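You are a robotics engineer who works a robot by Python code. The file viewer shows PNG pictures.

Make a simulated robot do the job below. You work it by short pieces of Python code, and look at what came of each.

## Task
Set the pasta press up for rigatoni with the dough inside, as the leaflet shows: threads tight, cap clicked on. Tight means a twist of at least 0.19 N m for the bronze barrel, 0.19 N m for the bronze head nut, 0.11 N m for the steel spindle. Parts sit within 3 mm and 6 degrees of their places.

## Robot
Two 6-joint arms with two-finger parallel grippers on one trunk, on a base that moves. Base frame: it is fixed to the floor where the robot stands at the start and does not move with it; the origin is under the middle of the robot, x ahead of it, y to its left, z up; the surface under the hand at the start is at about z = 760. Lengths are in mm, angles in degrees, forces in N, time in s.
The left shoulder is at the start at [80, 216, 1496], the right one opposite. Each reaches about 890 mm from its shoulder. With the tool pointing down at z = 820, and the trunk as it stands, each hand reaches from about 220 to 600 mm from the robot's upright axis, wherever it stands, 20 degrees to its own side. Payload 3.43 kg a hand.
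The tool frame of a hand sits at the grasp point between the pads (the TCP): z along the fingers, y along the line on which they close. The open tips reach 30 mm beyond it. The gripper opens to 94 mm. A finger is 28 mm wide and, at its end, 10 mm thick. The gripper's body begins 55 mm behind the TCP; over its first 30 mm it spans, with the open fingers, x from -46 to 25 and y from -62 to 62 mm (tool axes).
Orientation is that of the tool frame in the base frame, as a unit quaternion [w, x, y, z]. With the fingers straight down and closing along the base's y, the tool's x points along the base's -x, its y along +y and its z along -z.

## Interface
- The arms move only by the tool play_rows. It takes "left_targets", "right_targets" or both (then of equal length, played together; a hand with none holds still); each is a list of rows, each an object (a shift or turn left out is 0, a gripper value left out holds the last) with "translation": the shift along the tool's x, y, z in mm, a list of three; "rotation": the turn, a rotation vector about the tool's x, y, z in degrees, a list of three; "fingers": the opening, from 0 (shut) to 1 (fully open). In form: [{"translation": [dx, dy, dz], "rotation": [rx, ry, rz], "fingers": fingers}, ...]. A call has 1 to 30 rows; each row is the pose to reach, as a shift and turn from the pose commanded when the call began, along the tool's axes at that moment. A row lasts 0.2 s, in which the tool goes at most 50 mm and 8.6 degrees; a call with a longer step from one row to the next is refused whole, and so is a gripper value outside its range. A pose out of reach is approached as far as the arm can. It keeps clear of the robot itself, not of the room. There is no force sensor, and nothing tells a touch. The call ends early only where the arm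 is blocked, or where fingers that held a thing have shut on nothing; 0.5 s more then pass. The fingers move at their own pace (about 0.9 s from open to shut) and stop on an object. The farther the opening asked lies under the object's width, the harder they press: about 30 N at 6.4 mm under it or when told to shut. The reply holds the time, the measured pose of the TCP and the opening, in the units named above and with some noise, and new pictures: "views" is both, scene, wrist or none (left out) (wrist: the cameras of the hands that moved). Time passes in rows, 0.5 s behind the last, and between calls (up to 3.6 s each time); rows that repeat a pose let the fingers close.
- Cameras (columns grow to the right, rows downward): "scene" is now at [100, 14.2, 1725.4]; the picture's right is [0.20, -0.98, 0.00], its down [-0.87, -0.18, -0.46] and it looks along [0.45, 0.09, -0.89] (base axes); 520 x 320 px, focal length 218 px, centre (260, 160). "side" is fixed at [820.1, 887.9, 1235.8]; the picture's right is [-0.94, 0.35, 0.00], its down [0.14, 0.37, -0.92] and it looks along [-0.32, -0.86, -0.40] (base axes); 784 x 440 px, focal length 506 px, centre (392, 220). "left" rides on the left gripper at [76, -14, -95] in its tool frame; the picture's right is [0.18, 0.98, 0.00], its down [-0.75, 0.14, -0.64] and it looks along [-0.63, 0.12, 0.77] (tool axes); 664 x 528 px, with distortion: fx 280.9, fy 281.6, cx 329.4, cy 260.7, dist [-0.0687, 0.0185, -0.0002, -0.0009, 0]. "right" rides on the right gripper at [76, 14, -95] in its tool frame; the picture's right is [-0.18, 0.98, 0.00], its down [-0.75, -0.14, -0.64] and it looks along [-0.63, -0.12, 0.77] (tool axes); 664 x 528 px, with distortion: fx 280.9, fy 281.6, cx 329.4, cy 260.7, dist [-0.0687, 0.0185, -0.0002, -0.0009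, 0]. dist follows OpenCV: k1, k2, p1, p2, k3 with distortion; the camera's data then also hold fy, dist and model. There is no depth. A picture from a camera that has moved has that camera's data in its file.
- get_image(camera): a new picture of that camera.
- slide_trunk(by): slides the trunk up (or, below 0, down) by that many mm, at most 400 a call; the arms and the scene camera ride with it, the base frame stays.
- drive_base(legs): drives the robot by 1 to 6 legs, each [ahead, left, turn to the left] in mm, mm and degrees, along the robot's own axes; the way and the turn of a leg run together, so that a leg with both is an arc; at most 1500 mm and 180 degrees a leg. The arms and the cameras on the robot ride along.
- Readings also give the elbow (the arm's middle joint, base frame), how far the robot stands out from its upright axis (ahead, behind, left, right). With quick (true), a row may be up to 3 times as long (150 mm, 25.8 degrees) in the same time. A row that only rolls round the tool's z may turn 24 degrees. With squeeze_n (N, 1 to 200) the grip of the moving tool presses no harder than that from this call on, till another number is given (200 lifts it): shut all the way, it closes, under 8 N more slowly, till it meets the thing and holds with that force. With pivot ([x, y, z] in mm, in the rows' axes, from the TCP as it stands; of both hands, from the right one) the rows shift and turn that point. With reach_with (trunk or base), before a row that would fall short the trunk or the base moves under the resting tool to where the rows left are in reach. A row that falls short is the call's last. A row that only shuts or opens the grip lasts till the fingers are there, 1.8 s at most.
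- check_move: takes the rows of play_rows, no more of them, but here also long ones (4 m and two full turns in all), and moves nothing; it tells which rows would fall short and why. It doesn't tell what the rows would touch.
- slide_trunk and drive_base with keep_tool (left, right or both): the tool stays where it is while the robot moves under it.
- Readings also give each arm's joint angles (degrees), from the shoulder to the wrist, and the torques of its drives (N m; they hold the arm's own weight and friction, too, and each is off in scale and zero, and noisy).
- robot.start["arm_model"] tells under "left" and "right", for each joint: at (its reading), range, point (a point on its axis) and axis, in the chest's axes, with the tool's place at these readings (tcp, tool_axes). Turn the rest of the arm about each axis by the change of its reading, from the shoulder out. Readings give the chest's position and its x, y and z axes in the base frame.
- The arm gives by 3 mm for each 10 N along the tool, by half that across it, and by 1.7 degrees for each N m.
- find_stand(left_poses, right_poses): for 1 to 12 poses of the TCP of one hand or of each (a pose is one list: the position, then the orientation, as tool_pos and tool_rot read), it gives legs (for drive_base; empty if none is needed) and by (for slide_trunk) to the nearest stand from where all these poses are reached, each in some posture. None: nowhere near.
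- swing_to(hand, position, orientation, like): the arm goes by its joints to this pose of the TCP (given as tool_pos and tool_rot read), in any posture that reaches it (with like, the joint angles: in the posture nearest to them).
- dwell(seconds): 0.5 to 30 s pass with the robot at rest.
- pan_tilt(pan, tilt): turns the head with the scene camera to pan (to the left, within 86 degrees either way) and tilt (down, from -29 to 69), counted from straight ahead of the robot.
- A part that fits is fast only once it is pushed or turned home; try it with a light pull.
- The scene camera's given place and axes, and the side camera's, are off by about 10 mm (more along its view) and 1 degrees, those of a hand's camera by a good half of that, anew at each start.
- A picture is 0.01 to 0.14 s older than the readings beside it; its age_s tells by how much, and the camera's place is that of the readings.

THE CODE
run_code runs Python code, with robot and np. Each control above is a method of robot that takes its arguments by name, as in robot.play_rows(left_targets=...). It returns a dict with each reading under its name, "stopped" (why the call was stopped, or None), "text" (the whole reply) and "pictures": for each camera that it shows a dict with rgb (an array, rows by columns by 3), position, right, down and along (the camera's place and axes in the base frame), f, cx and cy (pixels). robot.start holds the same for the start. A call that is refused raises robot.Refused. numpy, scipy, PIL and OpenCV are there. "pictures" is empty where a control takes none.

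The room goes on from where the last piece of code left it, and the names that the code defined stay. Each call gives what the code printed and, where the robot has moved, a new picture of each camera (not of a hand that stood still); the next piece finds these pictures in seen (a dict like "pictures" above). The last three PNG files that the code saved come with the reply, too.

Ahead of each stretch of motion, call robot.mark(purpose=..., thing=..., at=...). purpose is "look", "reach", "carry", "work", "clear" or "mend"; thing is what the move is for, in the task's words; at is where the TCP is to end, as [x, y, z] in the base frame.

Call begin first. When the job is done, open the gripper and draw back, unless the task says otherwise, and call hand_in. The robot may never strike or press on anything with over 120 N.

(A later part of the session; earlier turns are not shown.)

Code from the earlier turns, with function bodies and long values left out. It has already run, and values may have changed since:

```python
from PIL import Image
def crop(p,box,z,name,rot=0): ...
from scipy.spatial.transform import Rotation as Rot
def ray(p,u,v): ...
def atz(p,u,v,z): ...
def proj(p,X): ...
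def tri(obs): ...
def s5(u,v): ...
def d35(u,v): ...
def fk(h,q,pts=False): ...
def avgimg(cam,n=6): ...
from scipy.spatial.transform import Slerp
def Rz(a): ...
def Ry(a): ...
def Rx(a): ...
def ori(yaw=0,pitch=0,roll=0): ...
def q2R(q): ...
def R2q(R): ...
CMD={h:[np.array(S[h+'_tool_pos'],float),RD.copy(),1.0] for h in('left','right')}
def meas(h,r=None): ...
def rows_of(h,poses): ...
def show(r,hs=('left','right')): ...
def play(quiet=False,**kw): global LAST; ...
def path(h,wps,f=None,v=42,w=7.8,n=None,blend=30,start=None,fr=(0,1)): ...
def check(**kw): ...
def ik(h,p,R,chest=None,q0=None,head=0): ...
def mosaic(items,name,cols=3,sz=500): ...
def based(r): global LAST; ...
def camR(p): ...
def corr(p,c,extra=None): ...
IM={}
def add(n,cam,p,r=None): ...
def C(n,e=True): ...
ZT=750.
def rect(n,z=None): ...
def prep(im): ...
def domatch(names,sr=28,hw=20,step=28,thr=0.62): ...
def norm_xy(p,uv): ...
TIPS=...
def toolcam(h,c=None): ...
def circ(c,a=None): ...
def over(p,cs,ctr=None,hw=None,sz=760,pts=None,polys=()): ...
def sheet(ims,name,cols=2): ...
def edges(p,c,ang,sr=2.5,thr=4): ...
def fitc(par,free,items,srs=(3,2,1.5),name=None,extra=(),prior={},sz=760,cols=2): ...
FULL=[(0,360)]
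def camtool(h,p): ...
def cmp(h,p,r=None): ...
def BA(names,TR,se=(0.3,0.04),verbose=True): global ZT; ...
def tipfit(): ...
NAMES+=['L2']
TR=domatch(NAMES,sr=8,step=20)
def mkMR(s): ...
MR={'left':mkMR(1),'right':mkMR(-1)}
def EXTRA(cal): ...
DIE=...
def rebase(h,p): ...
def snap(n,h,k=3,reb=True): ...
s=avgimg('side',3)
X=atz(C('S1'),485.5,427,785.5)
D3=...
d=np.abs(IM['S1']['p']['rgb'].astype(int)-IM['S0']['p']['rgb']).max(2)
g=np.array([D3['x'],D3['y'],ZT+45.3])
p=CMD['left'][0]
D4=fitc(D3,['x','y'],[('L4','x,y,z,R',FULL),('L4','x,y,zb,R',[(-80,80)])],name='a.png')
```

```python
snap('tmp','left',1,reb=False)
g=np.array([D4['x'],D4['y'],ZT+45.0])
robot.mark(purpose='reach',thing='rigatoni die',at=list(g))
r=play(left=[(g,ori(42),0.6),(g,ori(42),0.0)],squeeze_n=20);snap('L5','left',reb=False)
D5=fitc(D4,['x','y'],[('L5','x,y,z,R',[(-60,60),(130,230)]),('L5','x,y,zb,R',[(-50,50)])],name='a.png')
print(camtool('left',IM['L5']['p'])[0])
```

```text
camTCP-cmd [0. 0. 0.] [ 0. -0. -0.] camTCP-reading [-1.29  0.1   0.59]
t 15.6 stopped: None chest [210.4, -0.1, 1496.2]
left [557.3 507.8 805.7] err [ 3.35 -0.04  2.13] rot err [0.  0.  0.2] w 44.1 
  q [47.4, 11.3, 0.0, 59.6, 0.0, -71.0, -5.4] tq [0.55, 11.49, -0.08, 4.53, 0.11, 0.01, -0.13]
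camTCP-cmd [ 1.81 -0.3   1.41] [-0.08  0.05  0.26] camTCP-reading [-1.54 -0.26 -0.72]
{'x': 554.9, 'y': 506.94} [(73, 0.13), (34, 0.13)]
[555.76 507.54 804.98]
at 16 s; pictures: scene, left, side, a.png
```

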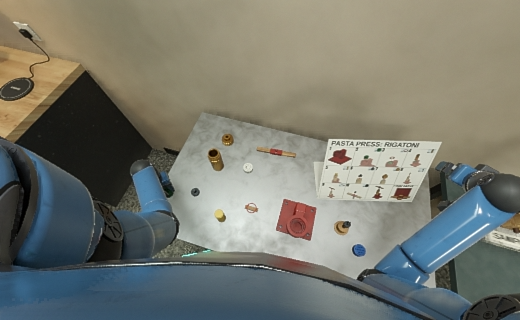

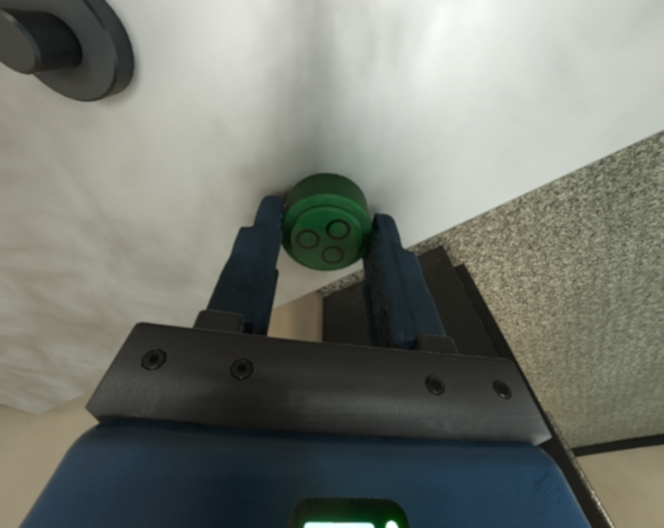

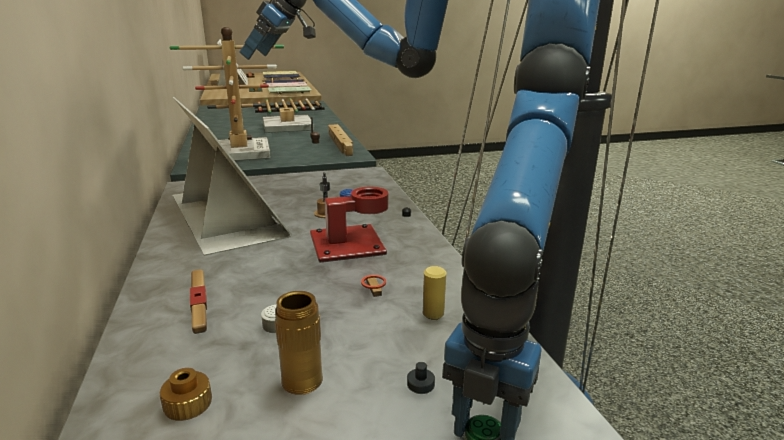

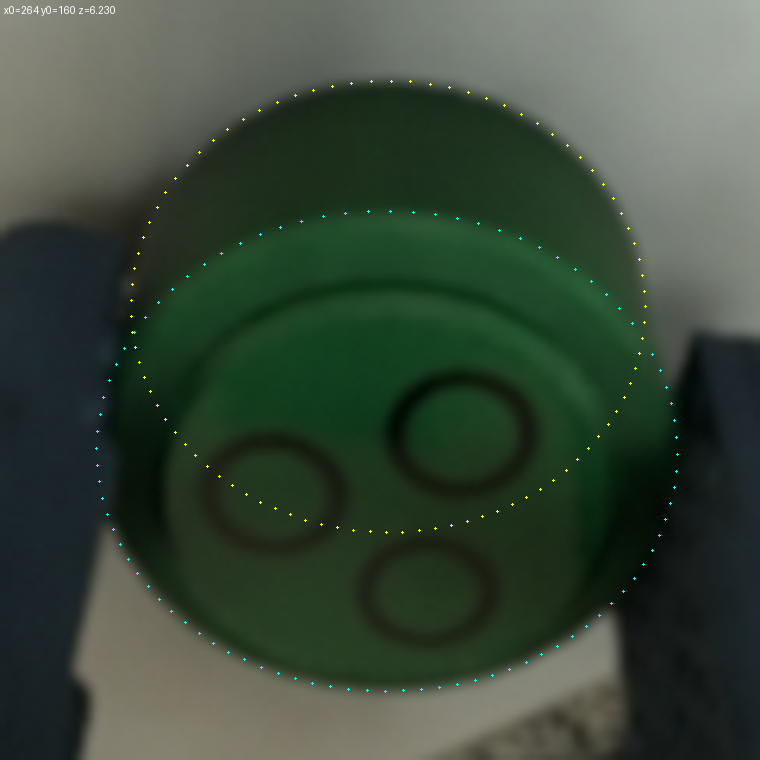

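```python
def rebase(h,p,k=0.5):
    cmp(h,p);t,R=camtool(h,p);CMD[h][0]=CMD[h][0]+k*(t-CMD[h][0])
    CMD[h][1]=Rot.from_rotvec(k*Rot.from_matrix(R@CMD[h][1].T).as_rotvec()).as_matrix()@CMD[h][1]
def snap(n,h,k=3,reb=0.5):
    add(n,h,avgimg(h,k))
    if h in CMD:rebase(h,IM[n]['p'],reb)
def tcp(n):return camtool(IM[n]['cam'],IM[n]['p'])
rebase('left',IM['L5']['p'],0.7)
p=CMD['left'][0]
robot.mark(purpose='carry',thing='rigatoni die',at=[506,-78,904])
pa=path('left',[(p+[0,0,60],None),((535,380,950),ori(22)),((510,0,975),ori(-40)),((506,-78,970),ori(-50))],v=44);print(len(pa));check(left=pa)
r=play(left=pa);snap('L6','left');add('S2','side',avgimg('side',3))
NAMES+=['L3','L4','L6'];TR=domatch(NAMES,sr=6,step=20);BA(NAMES,TR)
sheet([over('L6',[(506,-78,872.5,40),(506,-78,872.5,29)],sz=1100)],'a.png')
```

```text
camTCP-cmd [ 1.81 -0.3   1.41] [-0.08  0.05  0.26] camTCP-reading [-1.54 -0.26 -0.72]
17
every row is in reach
t 19.4 stopped: None chest [210.7, -0.5, 1496.2]
left [507.1 -78.9 967. ] err [ 1.1 -0.9 -3. ] rot err [ 0.3   0.11 -0.16] w 44.1 
  q [-53.9, 2.1, 0.0, 101.3, -0.1, -103.7, 3.5] tq [0.94, 9.45, -0.03, 5.58, 0.09, 0.08, -0.14]
camTCP-cmd [ 1.01 -1.19 -0.91] [ 0.47  0.2  -0.15] camTCP-reading [-0.09 -0.29  2.09]
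ZT 758.56 +- 0.4
left [ 1.17 -5.2   0.34 -0.38  0.33  0.15] +- [0.15 0.18 0.35 0.02 0.03 0.03]
right [-3.32 -1.31 -4.76 -0.02  0.65  0.66] +- [0.19 0.2  0.38 0.03 0.04 0.04]
side [ 6.37  0.42 -3.54  0.63 -0.27 -0.51] +- [0.56 0.49 0.63 0.04 0.05 0.04]
L0 [-0.36 -0.22 -0.17  0.03  0.02 -0.01] (228, 0.61)
L1 [ 0.52  0.06  0.42 -0.09 -0.1  -0.01] (158, 0.43)
R0 [ 0.86 -0.05  0.42 -0.03  0.02 -0.05] (244, 0.43)
R1 [-0.78 -0.09 -0.17  0.01 -0.03  0.05] (132, 0.44)
S0 [-0.  0.  0. -0.  0.  0.] (321, 0.49)
L2 [-0.23 -0.22 -0.09 -0.1   0.07  0.03] (44, 1.04)
L3 [ 0.22  0.97 -0.45  0.05  0.02  0.  ] (10, 0.97)
L4 [ 0.05 -0.65  0.87 -0.02  0.01  0.01] (19, 0.74)
L6 [ 0.2   0.25 -0.44 -0.11 -0.06 -0.02] (200, 0.59)
at 19 s; pictures: scene, left, side, a.png
```

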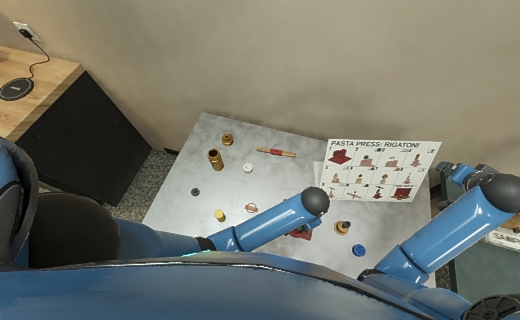

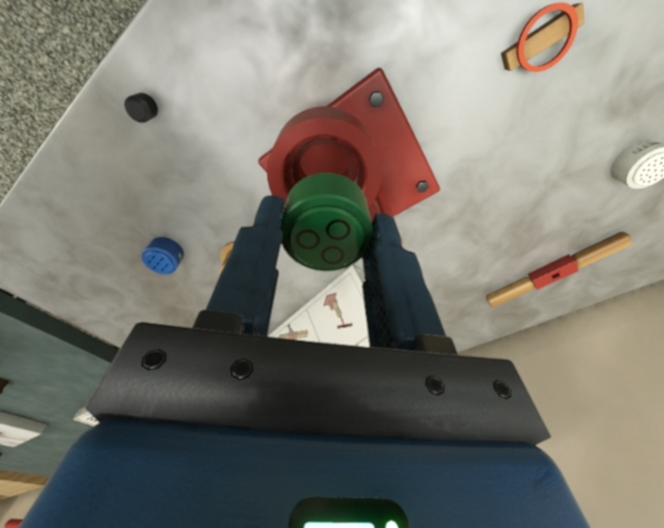

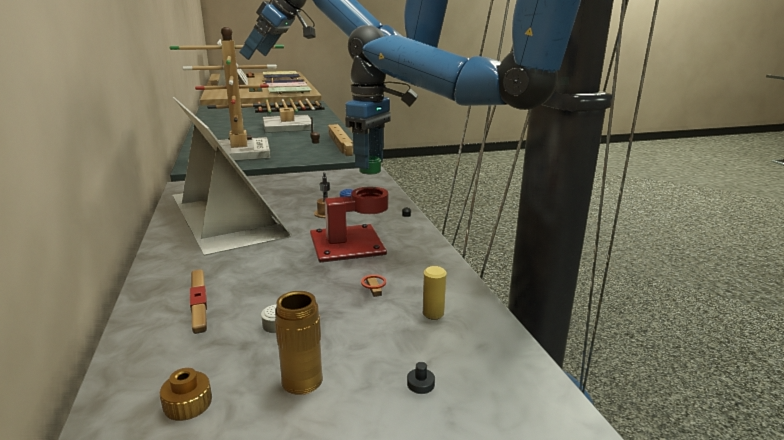

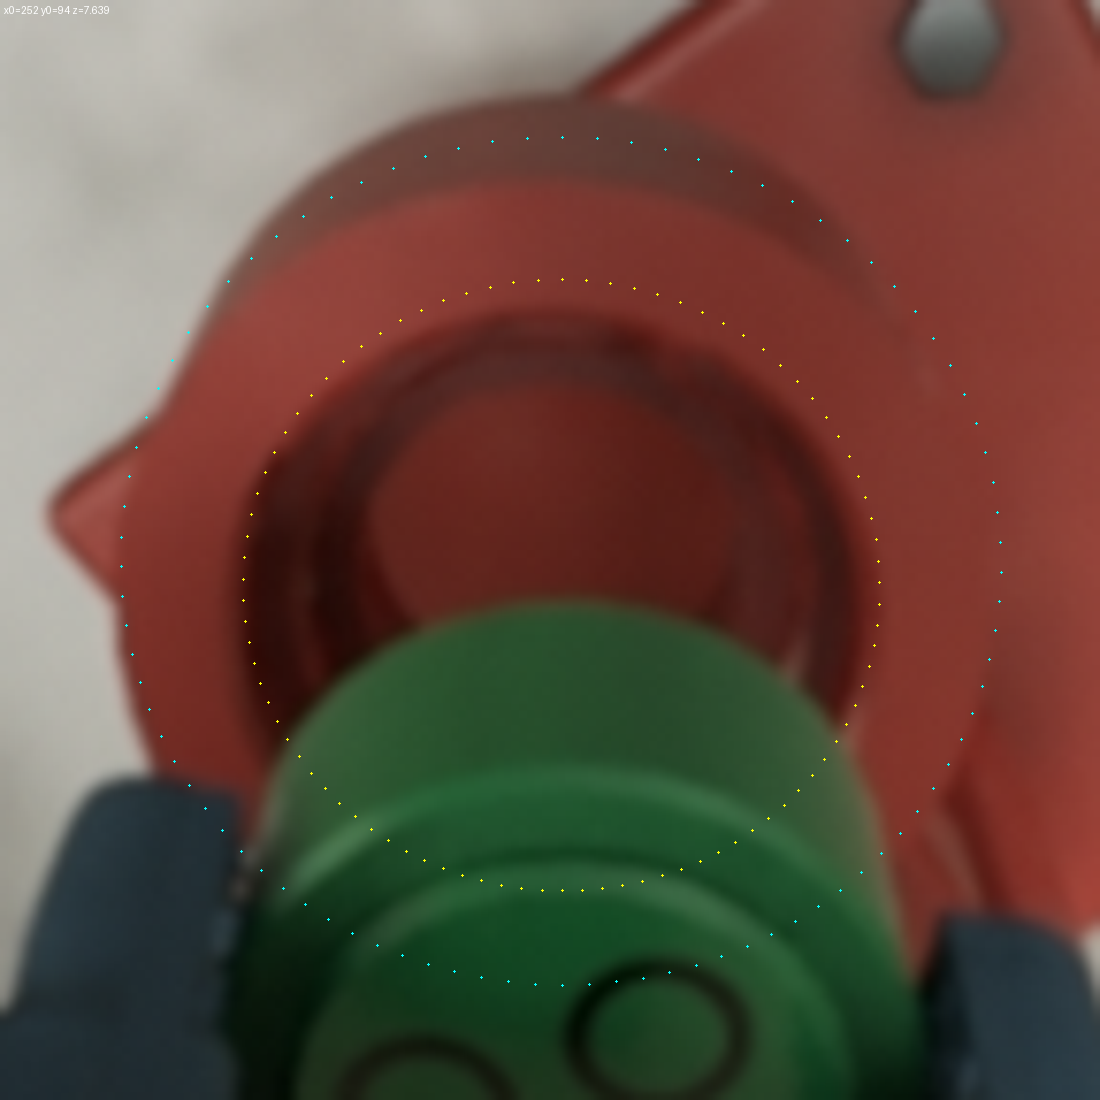

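```python
ST=fitc(dict(x=507,y=-80,z=872.5,R=39.5,r1=28.8,z0=840),['x','y','z','R','r1','z0'],
 [('R0','x,y,z,R',FULL),('R0','x,y,z,r1',FULL),('S0','x,y,z,R',FULL),('S0','x,y,z0,R',[(-40,70)]),
  ('L6','x,y,z,R',[(-30,125)]),('L6','x,y,z,r1',[(-110,110)]),('L6','x,y,z0,R',[(-10,60)])],name='a.png',srs=(3,2,1.5,1),sz=560,cols=3)
```

```text
{'x': 507.39, 'y': -80.23, 'z': 874.71, 'R': 39.82, 'r1': 29.92, 'z0': 841.3} [(82, 0.12), (95, 0.22), (112, 0.12), (37, 0.11), (43, 0.14), (52, 0.34), (22, 0.26)]
at 19 s; pictures: a.png
```

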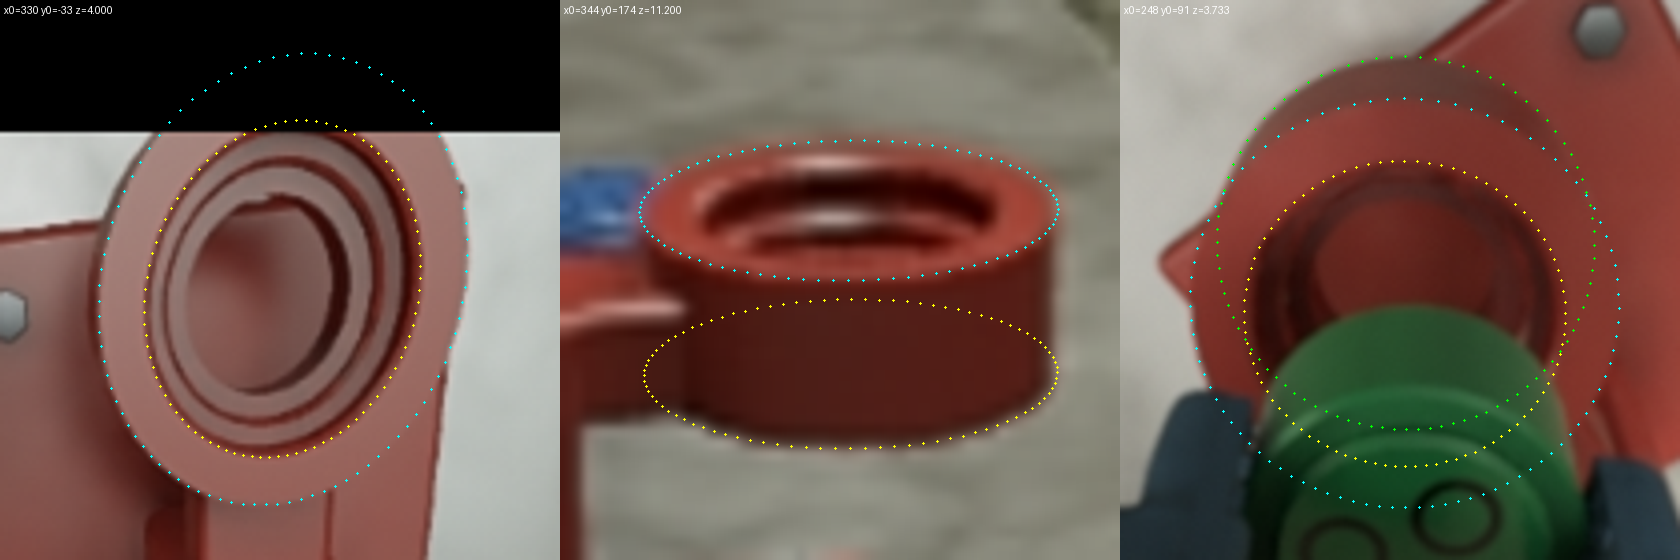

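```python
t5,R5=tcp('L5');offD=R5.T@(np.array([D5['x'],D5['y'],ZT])-t5);print(offD)
AX=np.array([ST['x'],ST['y']]);ZC=ST['z']
def place(off,z,R,ax=None):return np.r_[AX if ax is None else ax,z]-R@off
Rs=ori(-50)
r=play(left=path('left',[(place(offD,ZC-2,Rs),Rs)],v=20));snap('L7','left')
t,R=tcp('L7');b=t+R@offD;print('die bottom',b)
a=fitc(dict(ST),['x','y'],[('L7','x,y,z,R',[(-30,90)]),('L7','x,y,z,r1',[(-70,70)]),('L7','x,y,z0,R',[(-10,60)])],name='a.png')
d=fitc(dict(x=b[0],y=b[1],R=DIE['R'],z=b[2]+DIE['z']-ZT,zb=b[2]+DIE['zb']-ZT),['x','y'],[('L7','x,y,z,R',[(-60,60),(130,230)]),('L7','x,y,zb,R',[(-50,50)])],name='b.png')
```

```text
[ 0.96  0.15 46.43]
t 20.8 stopped: None chest [210.7, -0.4, 1496.2]
left [509.3 -82.  917.4] err [ 1.41 -0.93 -1.74] rot err [-0.1   0.05 -0.16] w 44.1 
  q [-53.7, 2.1, 0.0, 92.2, 0.1, -94.2, 3.4] tq [-0.28, 9.28, 0.25, 5.3, -0.05, 0.03, -0.02]
camTCP-cmd [ 0.26 -0.26 -1.23] [-0.13  0.1  -0.18] camTCP-reading [-1.15  0.68  0.51]
die bottom [507.57 -80.59 871.48]
{'x': 506.08, 'y': -80.67} [(34, 0.19), (47, 0.12), (22, 0.25)]
{'x': 507.68, 'y': -80.38} [(71, 0.12), (34, 0.33)]
at 21 s; pictures: scene, left, side, a.png, b.png
```

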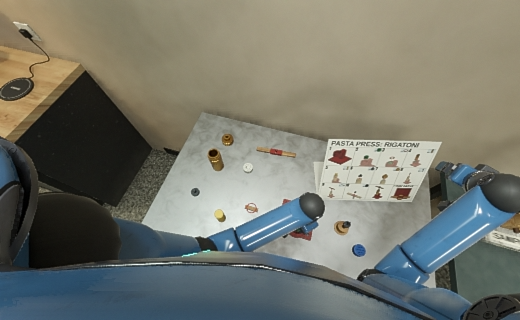

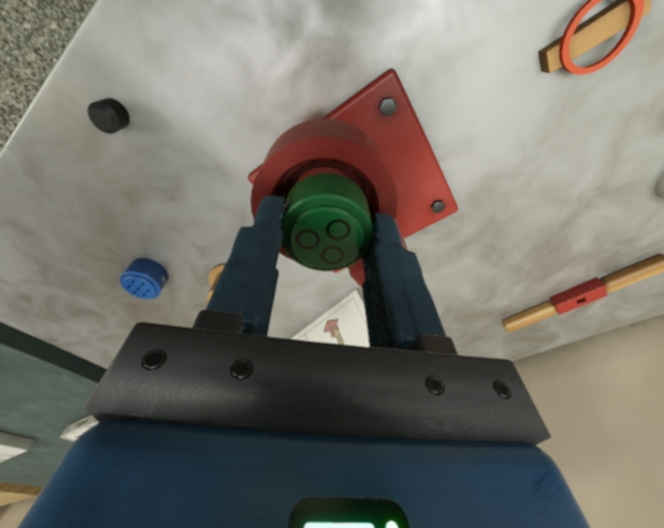

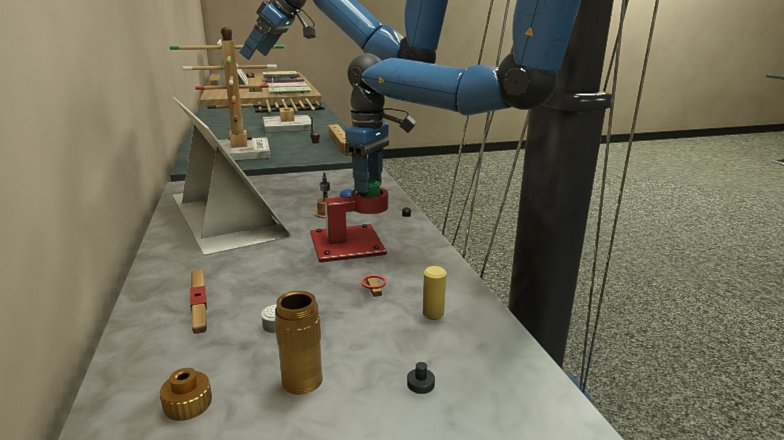

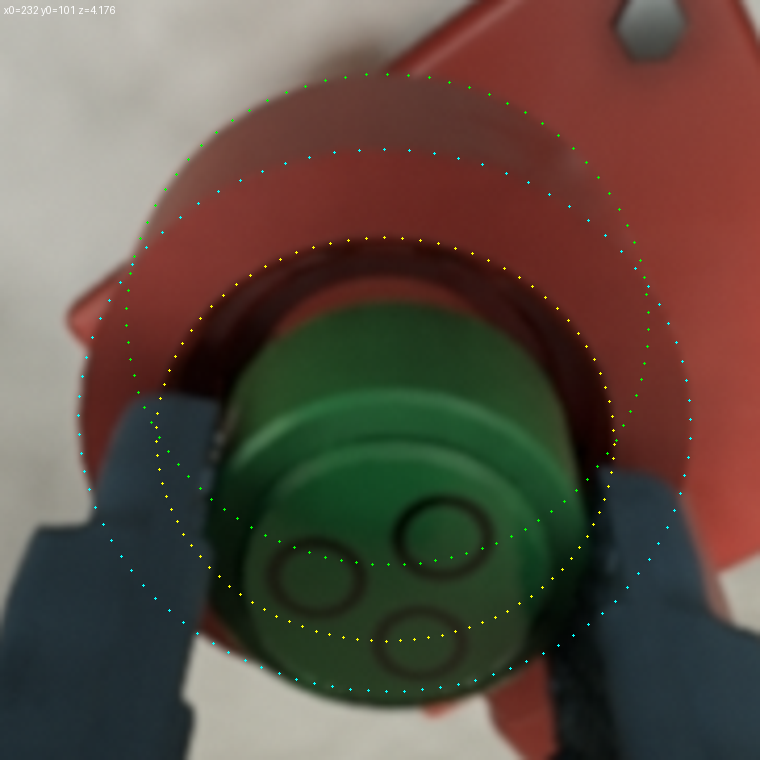

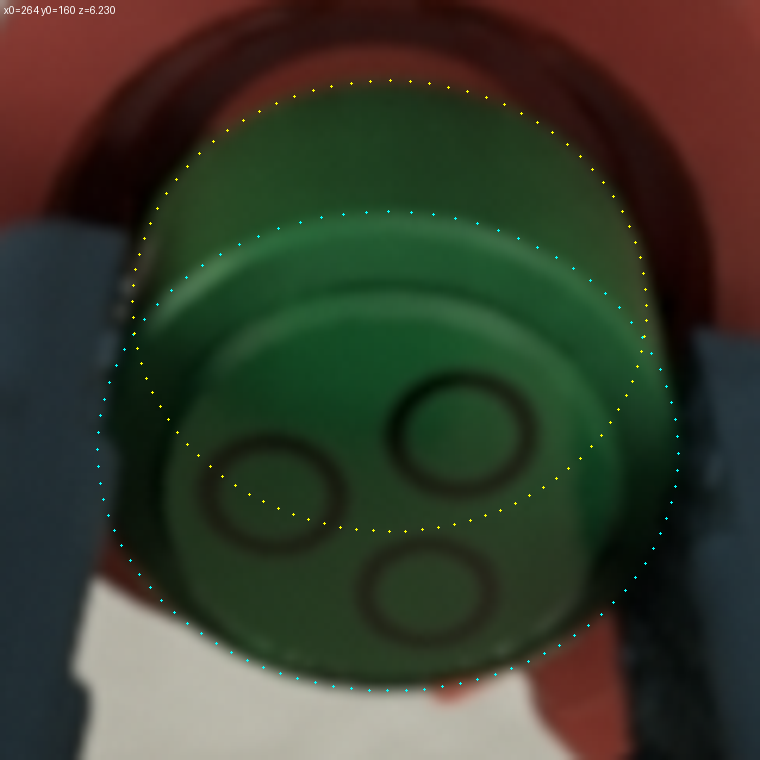

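```python
def rel(h,ds,f=None,R=None,**kw):
    p=CMD[h][0];R=CMD[h][1] if R is None else R
    return play(**{h:[(p+np.array(d,float),R,f) for d in ds]},**kw)
r=rel('left',[(-1.4,-.3,-2),(-1.4,-.3,-6),(-1.4,-.3,-10),(-1.4,-.3,-12.5)]);snap('L8','left',reb=0)
t,R=tcp('L8');b=t+R@offD;print('die bottom',b,t)
a=fitc(dict(ST),['x','y'],[('L8','x,y,z,R',[(-30,70)]),('L8','x,y,z,r1',[(-60,60)]),('L8','x,y,z0,R',[(-10,60)])],name='a.png')
d=fitc(dict(x=b[0],y=b[1],R=DIE['R'],z=b[2]+DIE['z']-ZT,zb=b[2]+DIE['zb']-ZT),['x','y'],[('L8','x,y,z,R',[(-60,60),(130,230)])])
```

```text
t 21.8 stopped: None chest [210.7, 0.2, 1496.2]
left [508.1 -81.2 906.1] err [1.48 0.3  0.08] rot err [ 0.02 -0.15 -0.07] w 44.1 
  q [-54.1, 2.1, 0.0, 90.3, 0.0, -92.3, 3.8] tq [0.16, 8.5, -0.09, 4.69, 0.77, 0.31, -0.12]
camTCP-cmd [ 0.74 -0.69 -0.06] [ 0.07 -0.02  0.02] camTCP-reading [-0.73 -0.99 -0.14]
die bottom [506.84 -81.35 859.54] [507.37 -82.19 905.96]
{'x': 507.18, 'y': -80.51} [(34, 0.23), (40, 0.13), (22, 0.18)]
{'x': 506.89, 'y': -81.24} [(73, 0.24)]
at 22 s; pictures: scene, left, side, a.png
```

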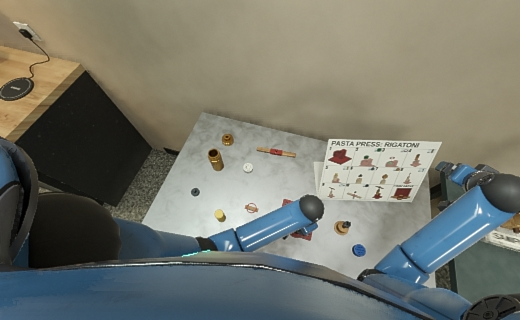

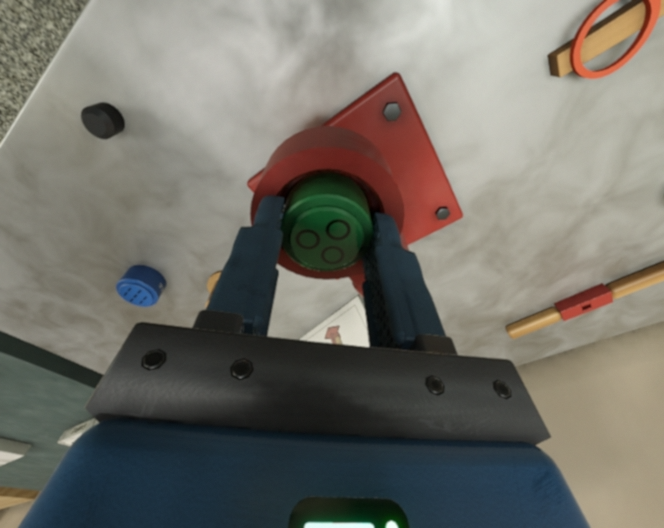

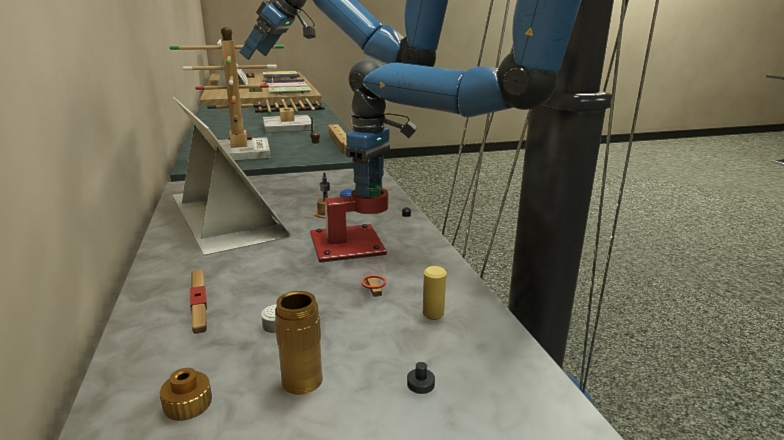

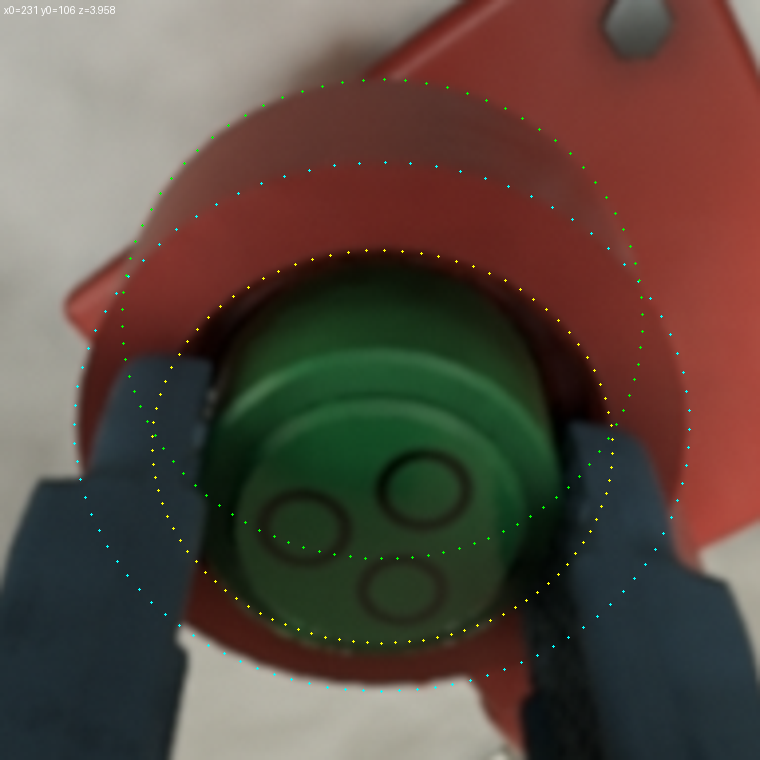

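```python
robot.mark(purpose='clear',thing='rigatoni die',at=[507,-80,950])
p,R,_=CMD['left']
r=play(left=[(p,R,0.58)]+path('left',[(p+[0,0,45],None)],v=25,f=0.68));snap('L9','left');add('S3','side',avgimg('side',4))
a=fitc(dict(ST),['x','y'],[('L9','x,y,z,R',[(-30,170)]),('L9','x,y,z,r1',[(-90,90)]),('L9','x,y,z0,R',[(-10,60)])])
d=fitc(dict(x=a['x'],y=a['y'],R=DIE['R'],z=882),['x','y','z'],[('L9','x,y,z,R',FULL),('S3','x,y,z,R',FULL)],srs=(5,3,2,1.5),name='a.png',extra=[f"{a['x']},{a['y']},{ZC},29.9"])
RG=fitc(dict(x=563,y=116,z=773,R=24,r=19),['x','y','z','R','r'],[(n,e,FULL) for n in('L6','R0','S0','L7') for e in('x,y,z,R','x,y,z,r')],name='b.png',sz=600)
```

```text
t 23.6 stopped: None chest [210.7, -0.3, 1496.2]
left [507.6 -82.9 949.7] err [ 0.98 -1.4  -1.32] rot err [ 0.02 -0.15 -0.07] w 64.1 
  q [-54.1, 2.1, 0.0, 98.1, 0.0, -100.3, 3.8] tq [0.49, 10.41, 0.08, 5.02, -0.01, -0.1, -0.02]
camTCP-cmd [ 0.58 -2.78 -1.51] [ 0.11 -0.   -0.13] camTCP-reading [-0.4  -1.38 -0.19]
{'x': 506.81, 'y': -81.46} [(64, 0.68), (60, 0.28), (22, 0.22)]
{'x': 506.31, 'y': -81.31, 'z': 883.6} [(119, 0.24), (118, 0.45)]
{'x': 564.24, 'y': 116.87, 'z': 771.64, 'R': 23.38, 'r': 18.7} [(104, 0.43), (110, 0.44), (120, 0.43), (117, 0.58), (83, 0.19), (99, 0.19), (88, 0.32), (94, 0.28)]
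at 24 s; pictures: scene, left, side, a.png, b.png
```

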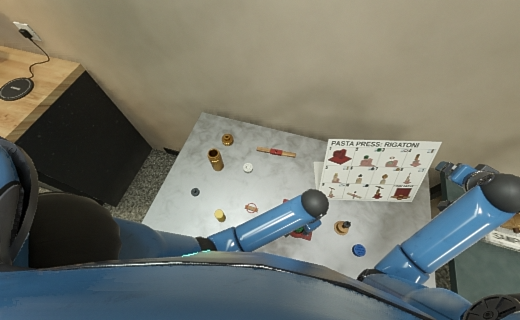

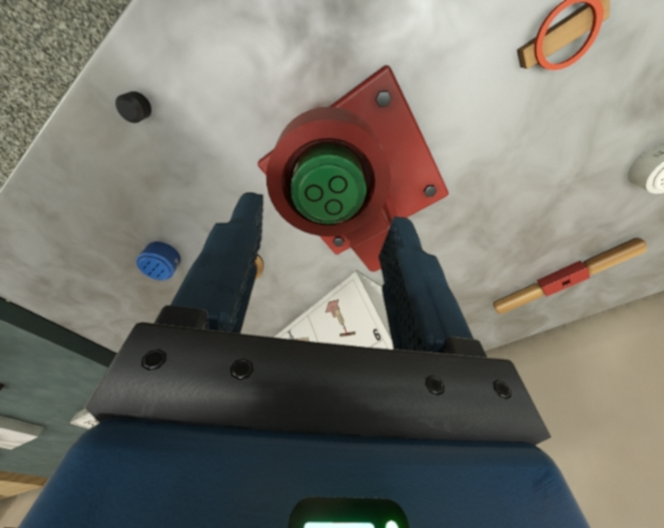

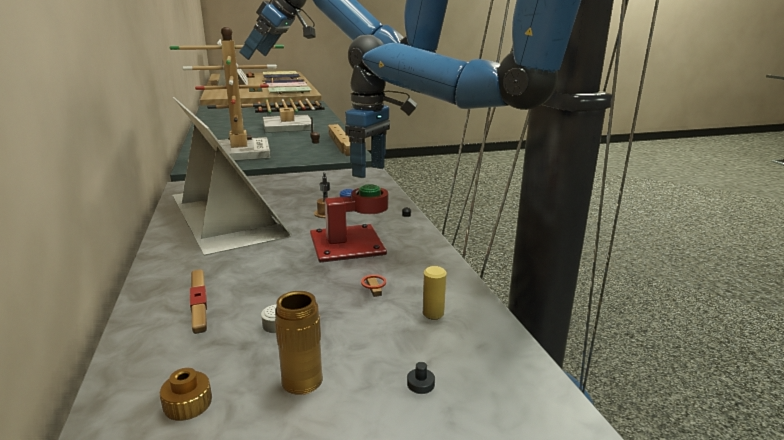

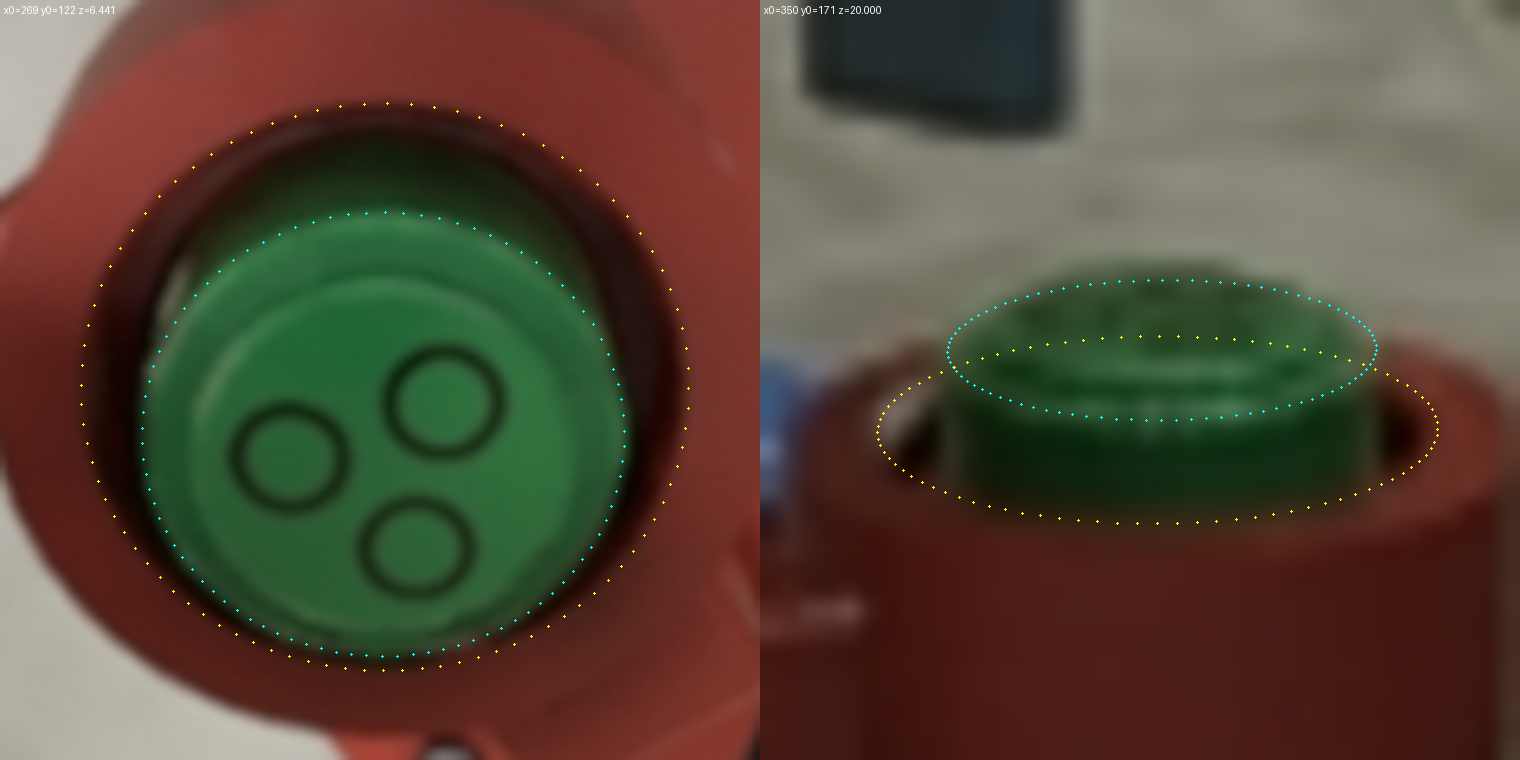

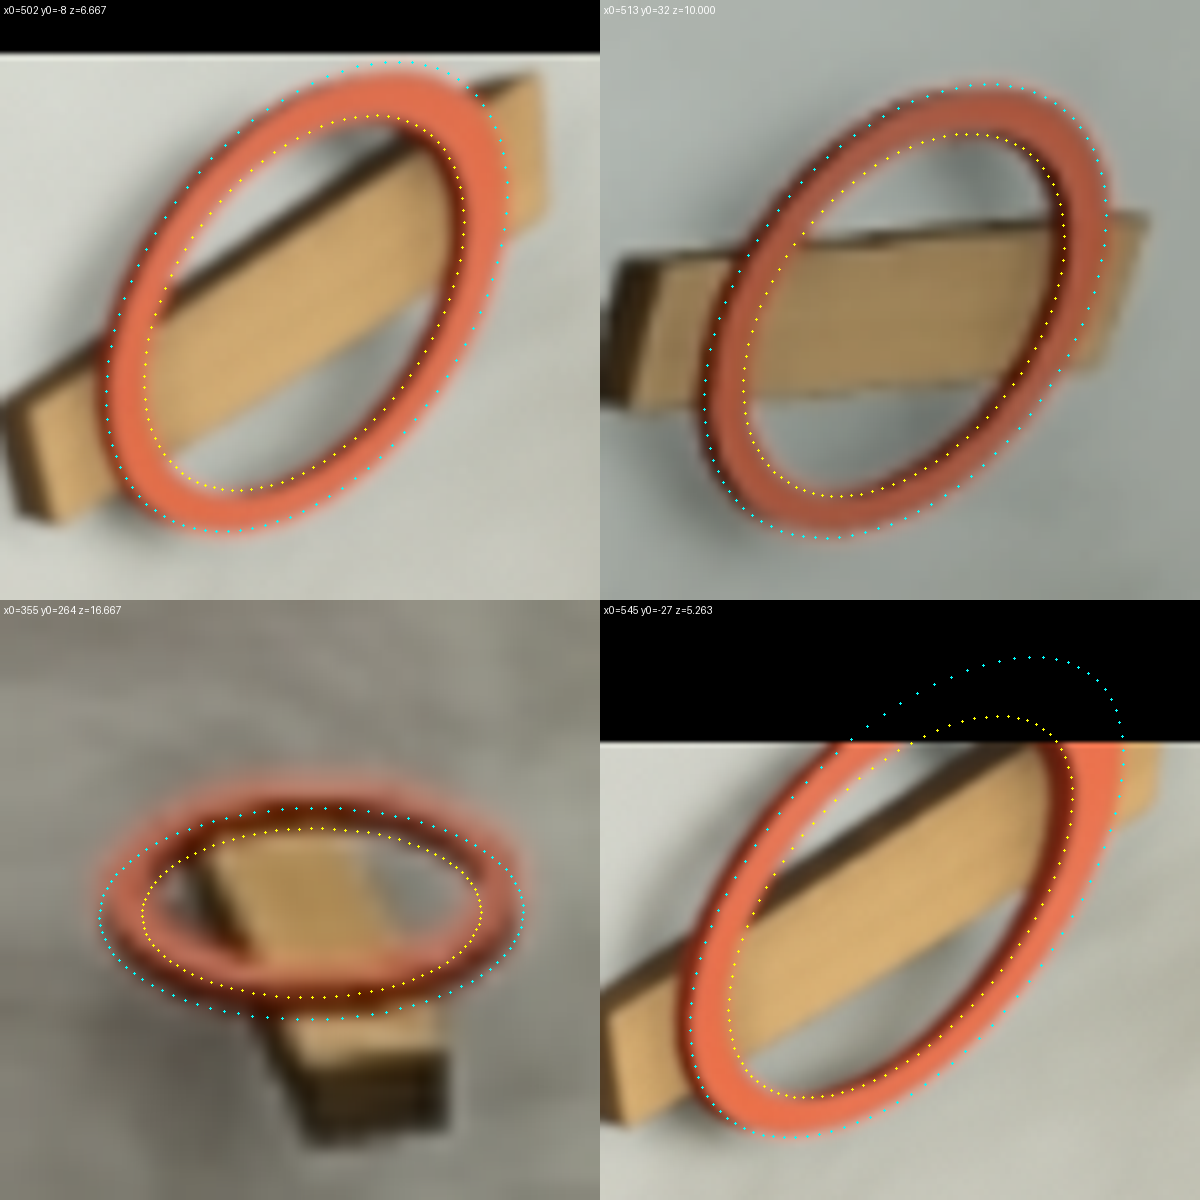

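```python
ZD=883.6
e1=atz(C('L6'),502+42/6.667-.5,-8+462/6.667-.5,770);e2=atz(C('L6'),502+545/6.667-.5,-8+142/6.667-.5,770);print(e1,e2,np.degrees(np.arctan2(*(e2-e1)[[1,0]])))
robot.mark(purpose='reach',thing='seal ring',at=[564,117,799])
Rr=ori(-93)
pa=path('left',[((545,55,935),ori(-75)),((564.2,117,880),Rr),((564.2,117,828),None)],v=40,blend=25);print(len(pa));check(left=pa)
r=play(left=pa);snap('L10','left');add('S4','side',avgimg('side',4))
RG=fitc(dict(x=564.2,y=116.9,z=773.3,zb=770.3,R=23,r=19),['x','y','z','zb','R','r'],[it for n in('L6','R0','S0','L10') for it in((n,'x,y,z,R',[(100,260)]),(n,'x,y,zb,R',[(-80,80)]),(n,'x,y,z,r',[(-80,80)]),(n,'x,y,zb,r',[(100,260)]))],name='b.png',sz=600,srs=(3,1.5,1))
```

```text
[560.1   86.03 770.  ] [566.1  145.32 770.  ] 84.22467894331136
9
every row is in reach
t 25.8 stopped: None chest [210.5, -0.1, 1496.2]
left [563.5 118.  826.1] err [-0.7  1.  -1.9] rot err [ 0.08 -0.08  0.25] w 64.1 
  q [-20.0, -8.0, 0.0, 86.3, -0.2, -78.2, -72.9] tq [0.24, 6.12, 0.33, 4.84, -0.2, 0.13, -0.03]
camTCP-cmd [-1.34  1.97 -0.3 ] [ 0.16 -0.09  0.16] camTCP-reading [-0.64  0.97  1.6 ]
{'x': 563.53, 'y': 115.6, 'z': 774.71, 'zb': 770.76, 'R': 22.9, 'r': 18.79} [(52, 0.13), (46, 0.2), (52, 0.22), (50, 0.24), (54, 0.09), (53, 0.1), (53, 0.15), (54, 0.1), (25, 0.97), (33, 0.07), (30, 0.43), (43, 0.14), (46, 0.4), (45, 0.39), (44, 0.47), (41, 0.43)]
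at 26 s; pictures: scene, left, side, b.png
```

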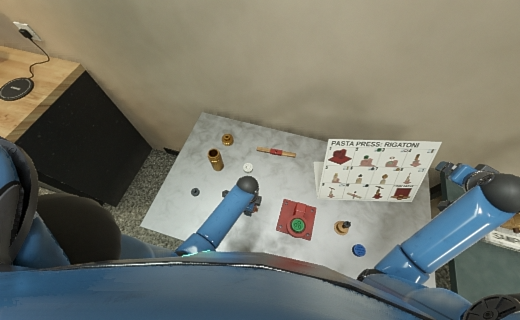

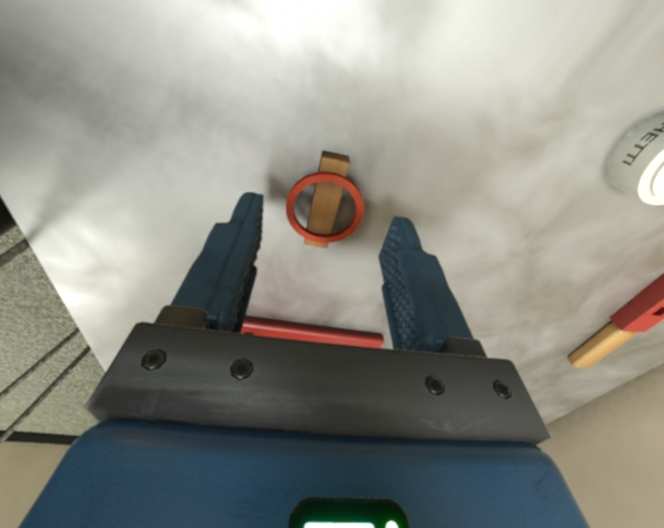

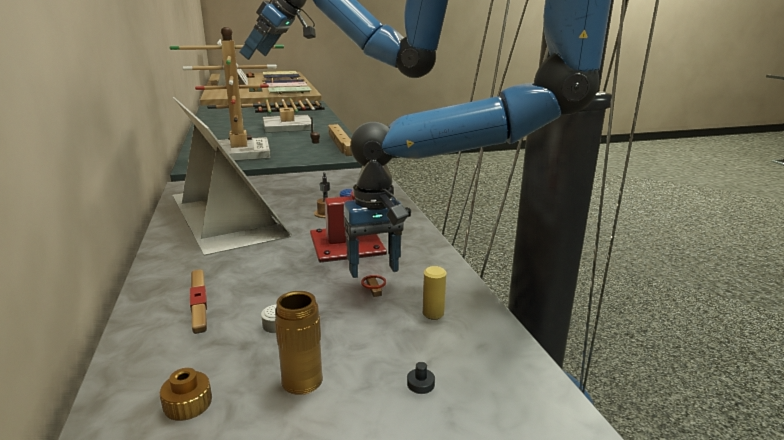

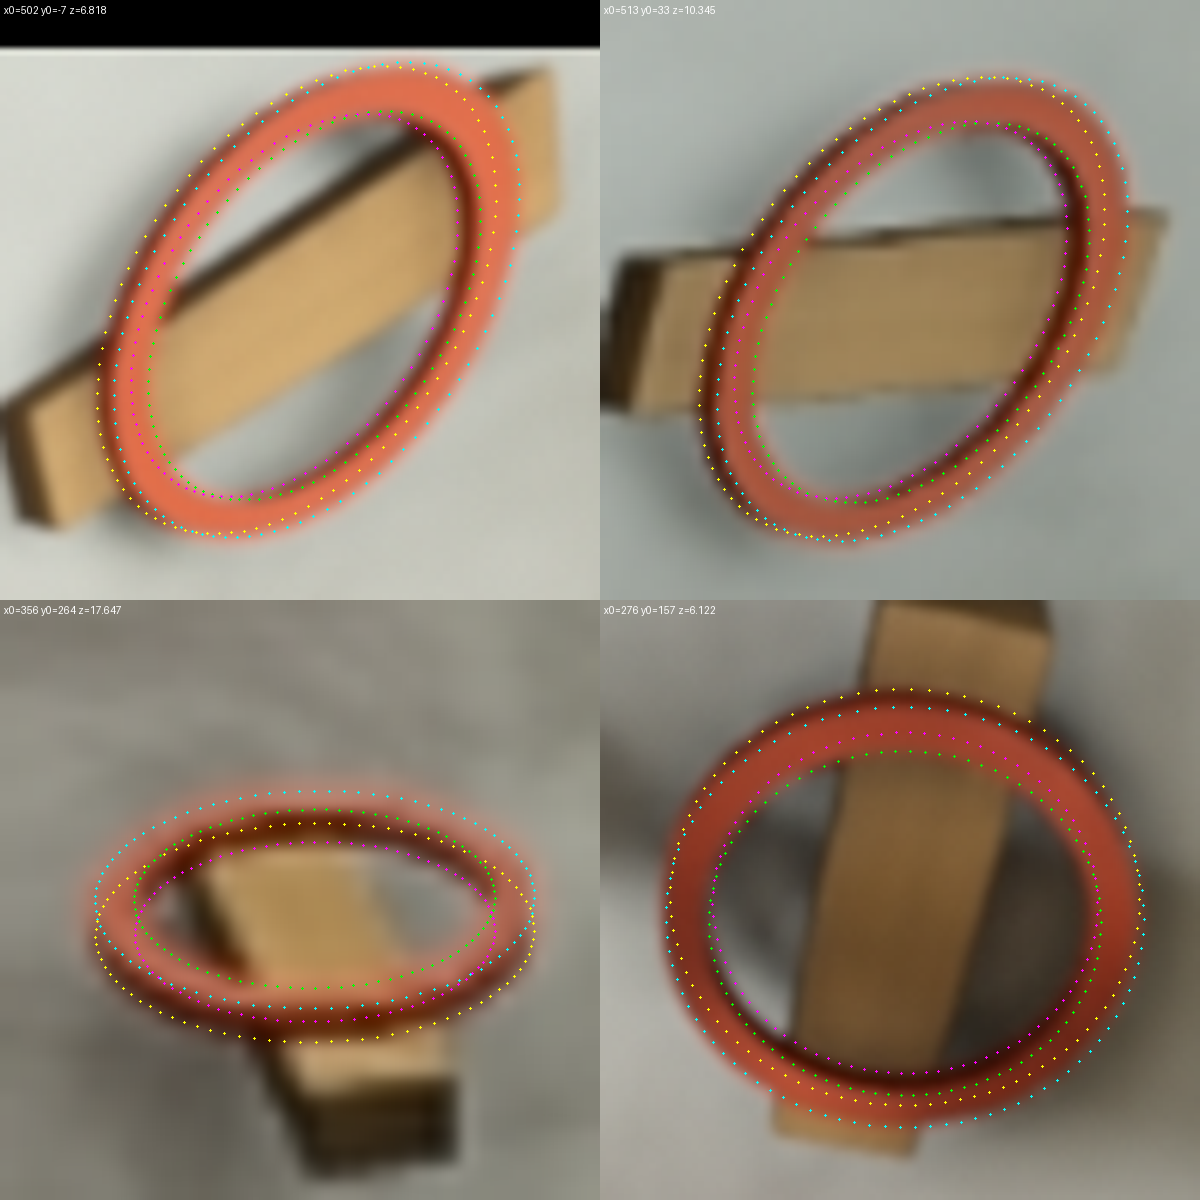

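```python
def ringit(n,held=False):
    if held:return [(n,'x,y,z,R',[(130,230)]),(n,'x,y,zb,R',[(-55,55)]),(n,'x,y,z,r',[(-80,80)]),(n,'x,y,zb,r',[(110,250)])]
    return [(n,'x,y,z,R',[(100,260)]),(n,'x,y,zb,R',[(-80,80)]),(n,'x,y,z,r',[(-80,80)]),(n,'x,y,zb,r',[(100,260)])]
def glide(h,p,R=None,n=4,f=None):
    p0,R0_,_=CMD[h];R=R0_ if R is None else R;sl=Slerp([0,1],Rot.from_matrix([R0_,R]));s=np.arange(1,n+1)/n;s=np.clip(1-(1-s)**2*(1+0.8*s),0,1)
    return [(p0+(np.array(p)-p0)*k,sl(k).as_matrix(),f) for k in s]
a=fitc(RG,['x','y'],ringit('L10'))
g=np.array([a['x'],a['y'],799.3])
r=play(left=glide('left',g,ori(-94),4,0.58));snap('L11','left')
print(tcp('L11')[0]);a=fitc(RG,['x','y'],ringit('L11'));a2=fitc(dict(RG),['x','y','z'],[(n,e.replace('zb','z-3.95'),g_) for n,e,g_ in ringit('L11')],name='a.png')
s=avgimg('side',4);crop(s,(350,255,400,305),16,'b.png')
```

```text
{'x': 562.9, 'y': 115.55} [(54, 0.25), (47, 0.13), (54, 0.25), (46, 0.13)]
t 27.0 stopped: None chest [210.5, -0.1, 1496.2]
left [563.9 115.9 798.5] err [ 1.    0.35 -0.8 ] rot err [ 0.24 -0.09  0.19] w 54.5 
  q [-20.3, -6.1, 0.0, 79.1, -0.2, -72.9, -73.6] tq [0.46, 6.99, 0.17, 4.37, -0.04, 0.1, 0.02]
camTCP-cmd [ 0.2  -0.51 -0.36] [ 0.06 -0.17  0.19] camTCP-reading [-0.8  -0.86  0.44]
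[563.1  115.04 798.94]
{'x': 562.76, 'y': 113.9} [(54, 0.37), (42, 0.22), (54, 0.32), (52, 0.14)]
{'x': 562.8, 'y': 113.32, 'z': 773.83} [(54, 0.2), (43, 0.33), (54, 0.19), (52, 0.12)]
at 27 s; pictures: scene, left, side, a.png, b.png
```

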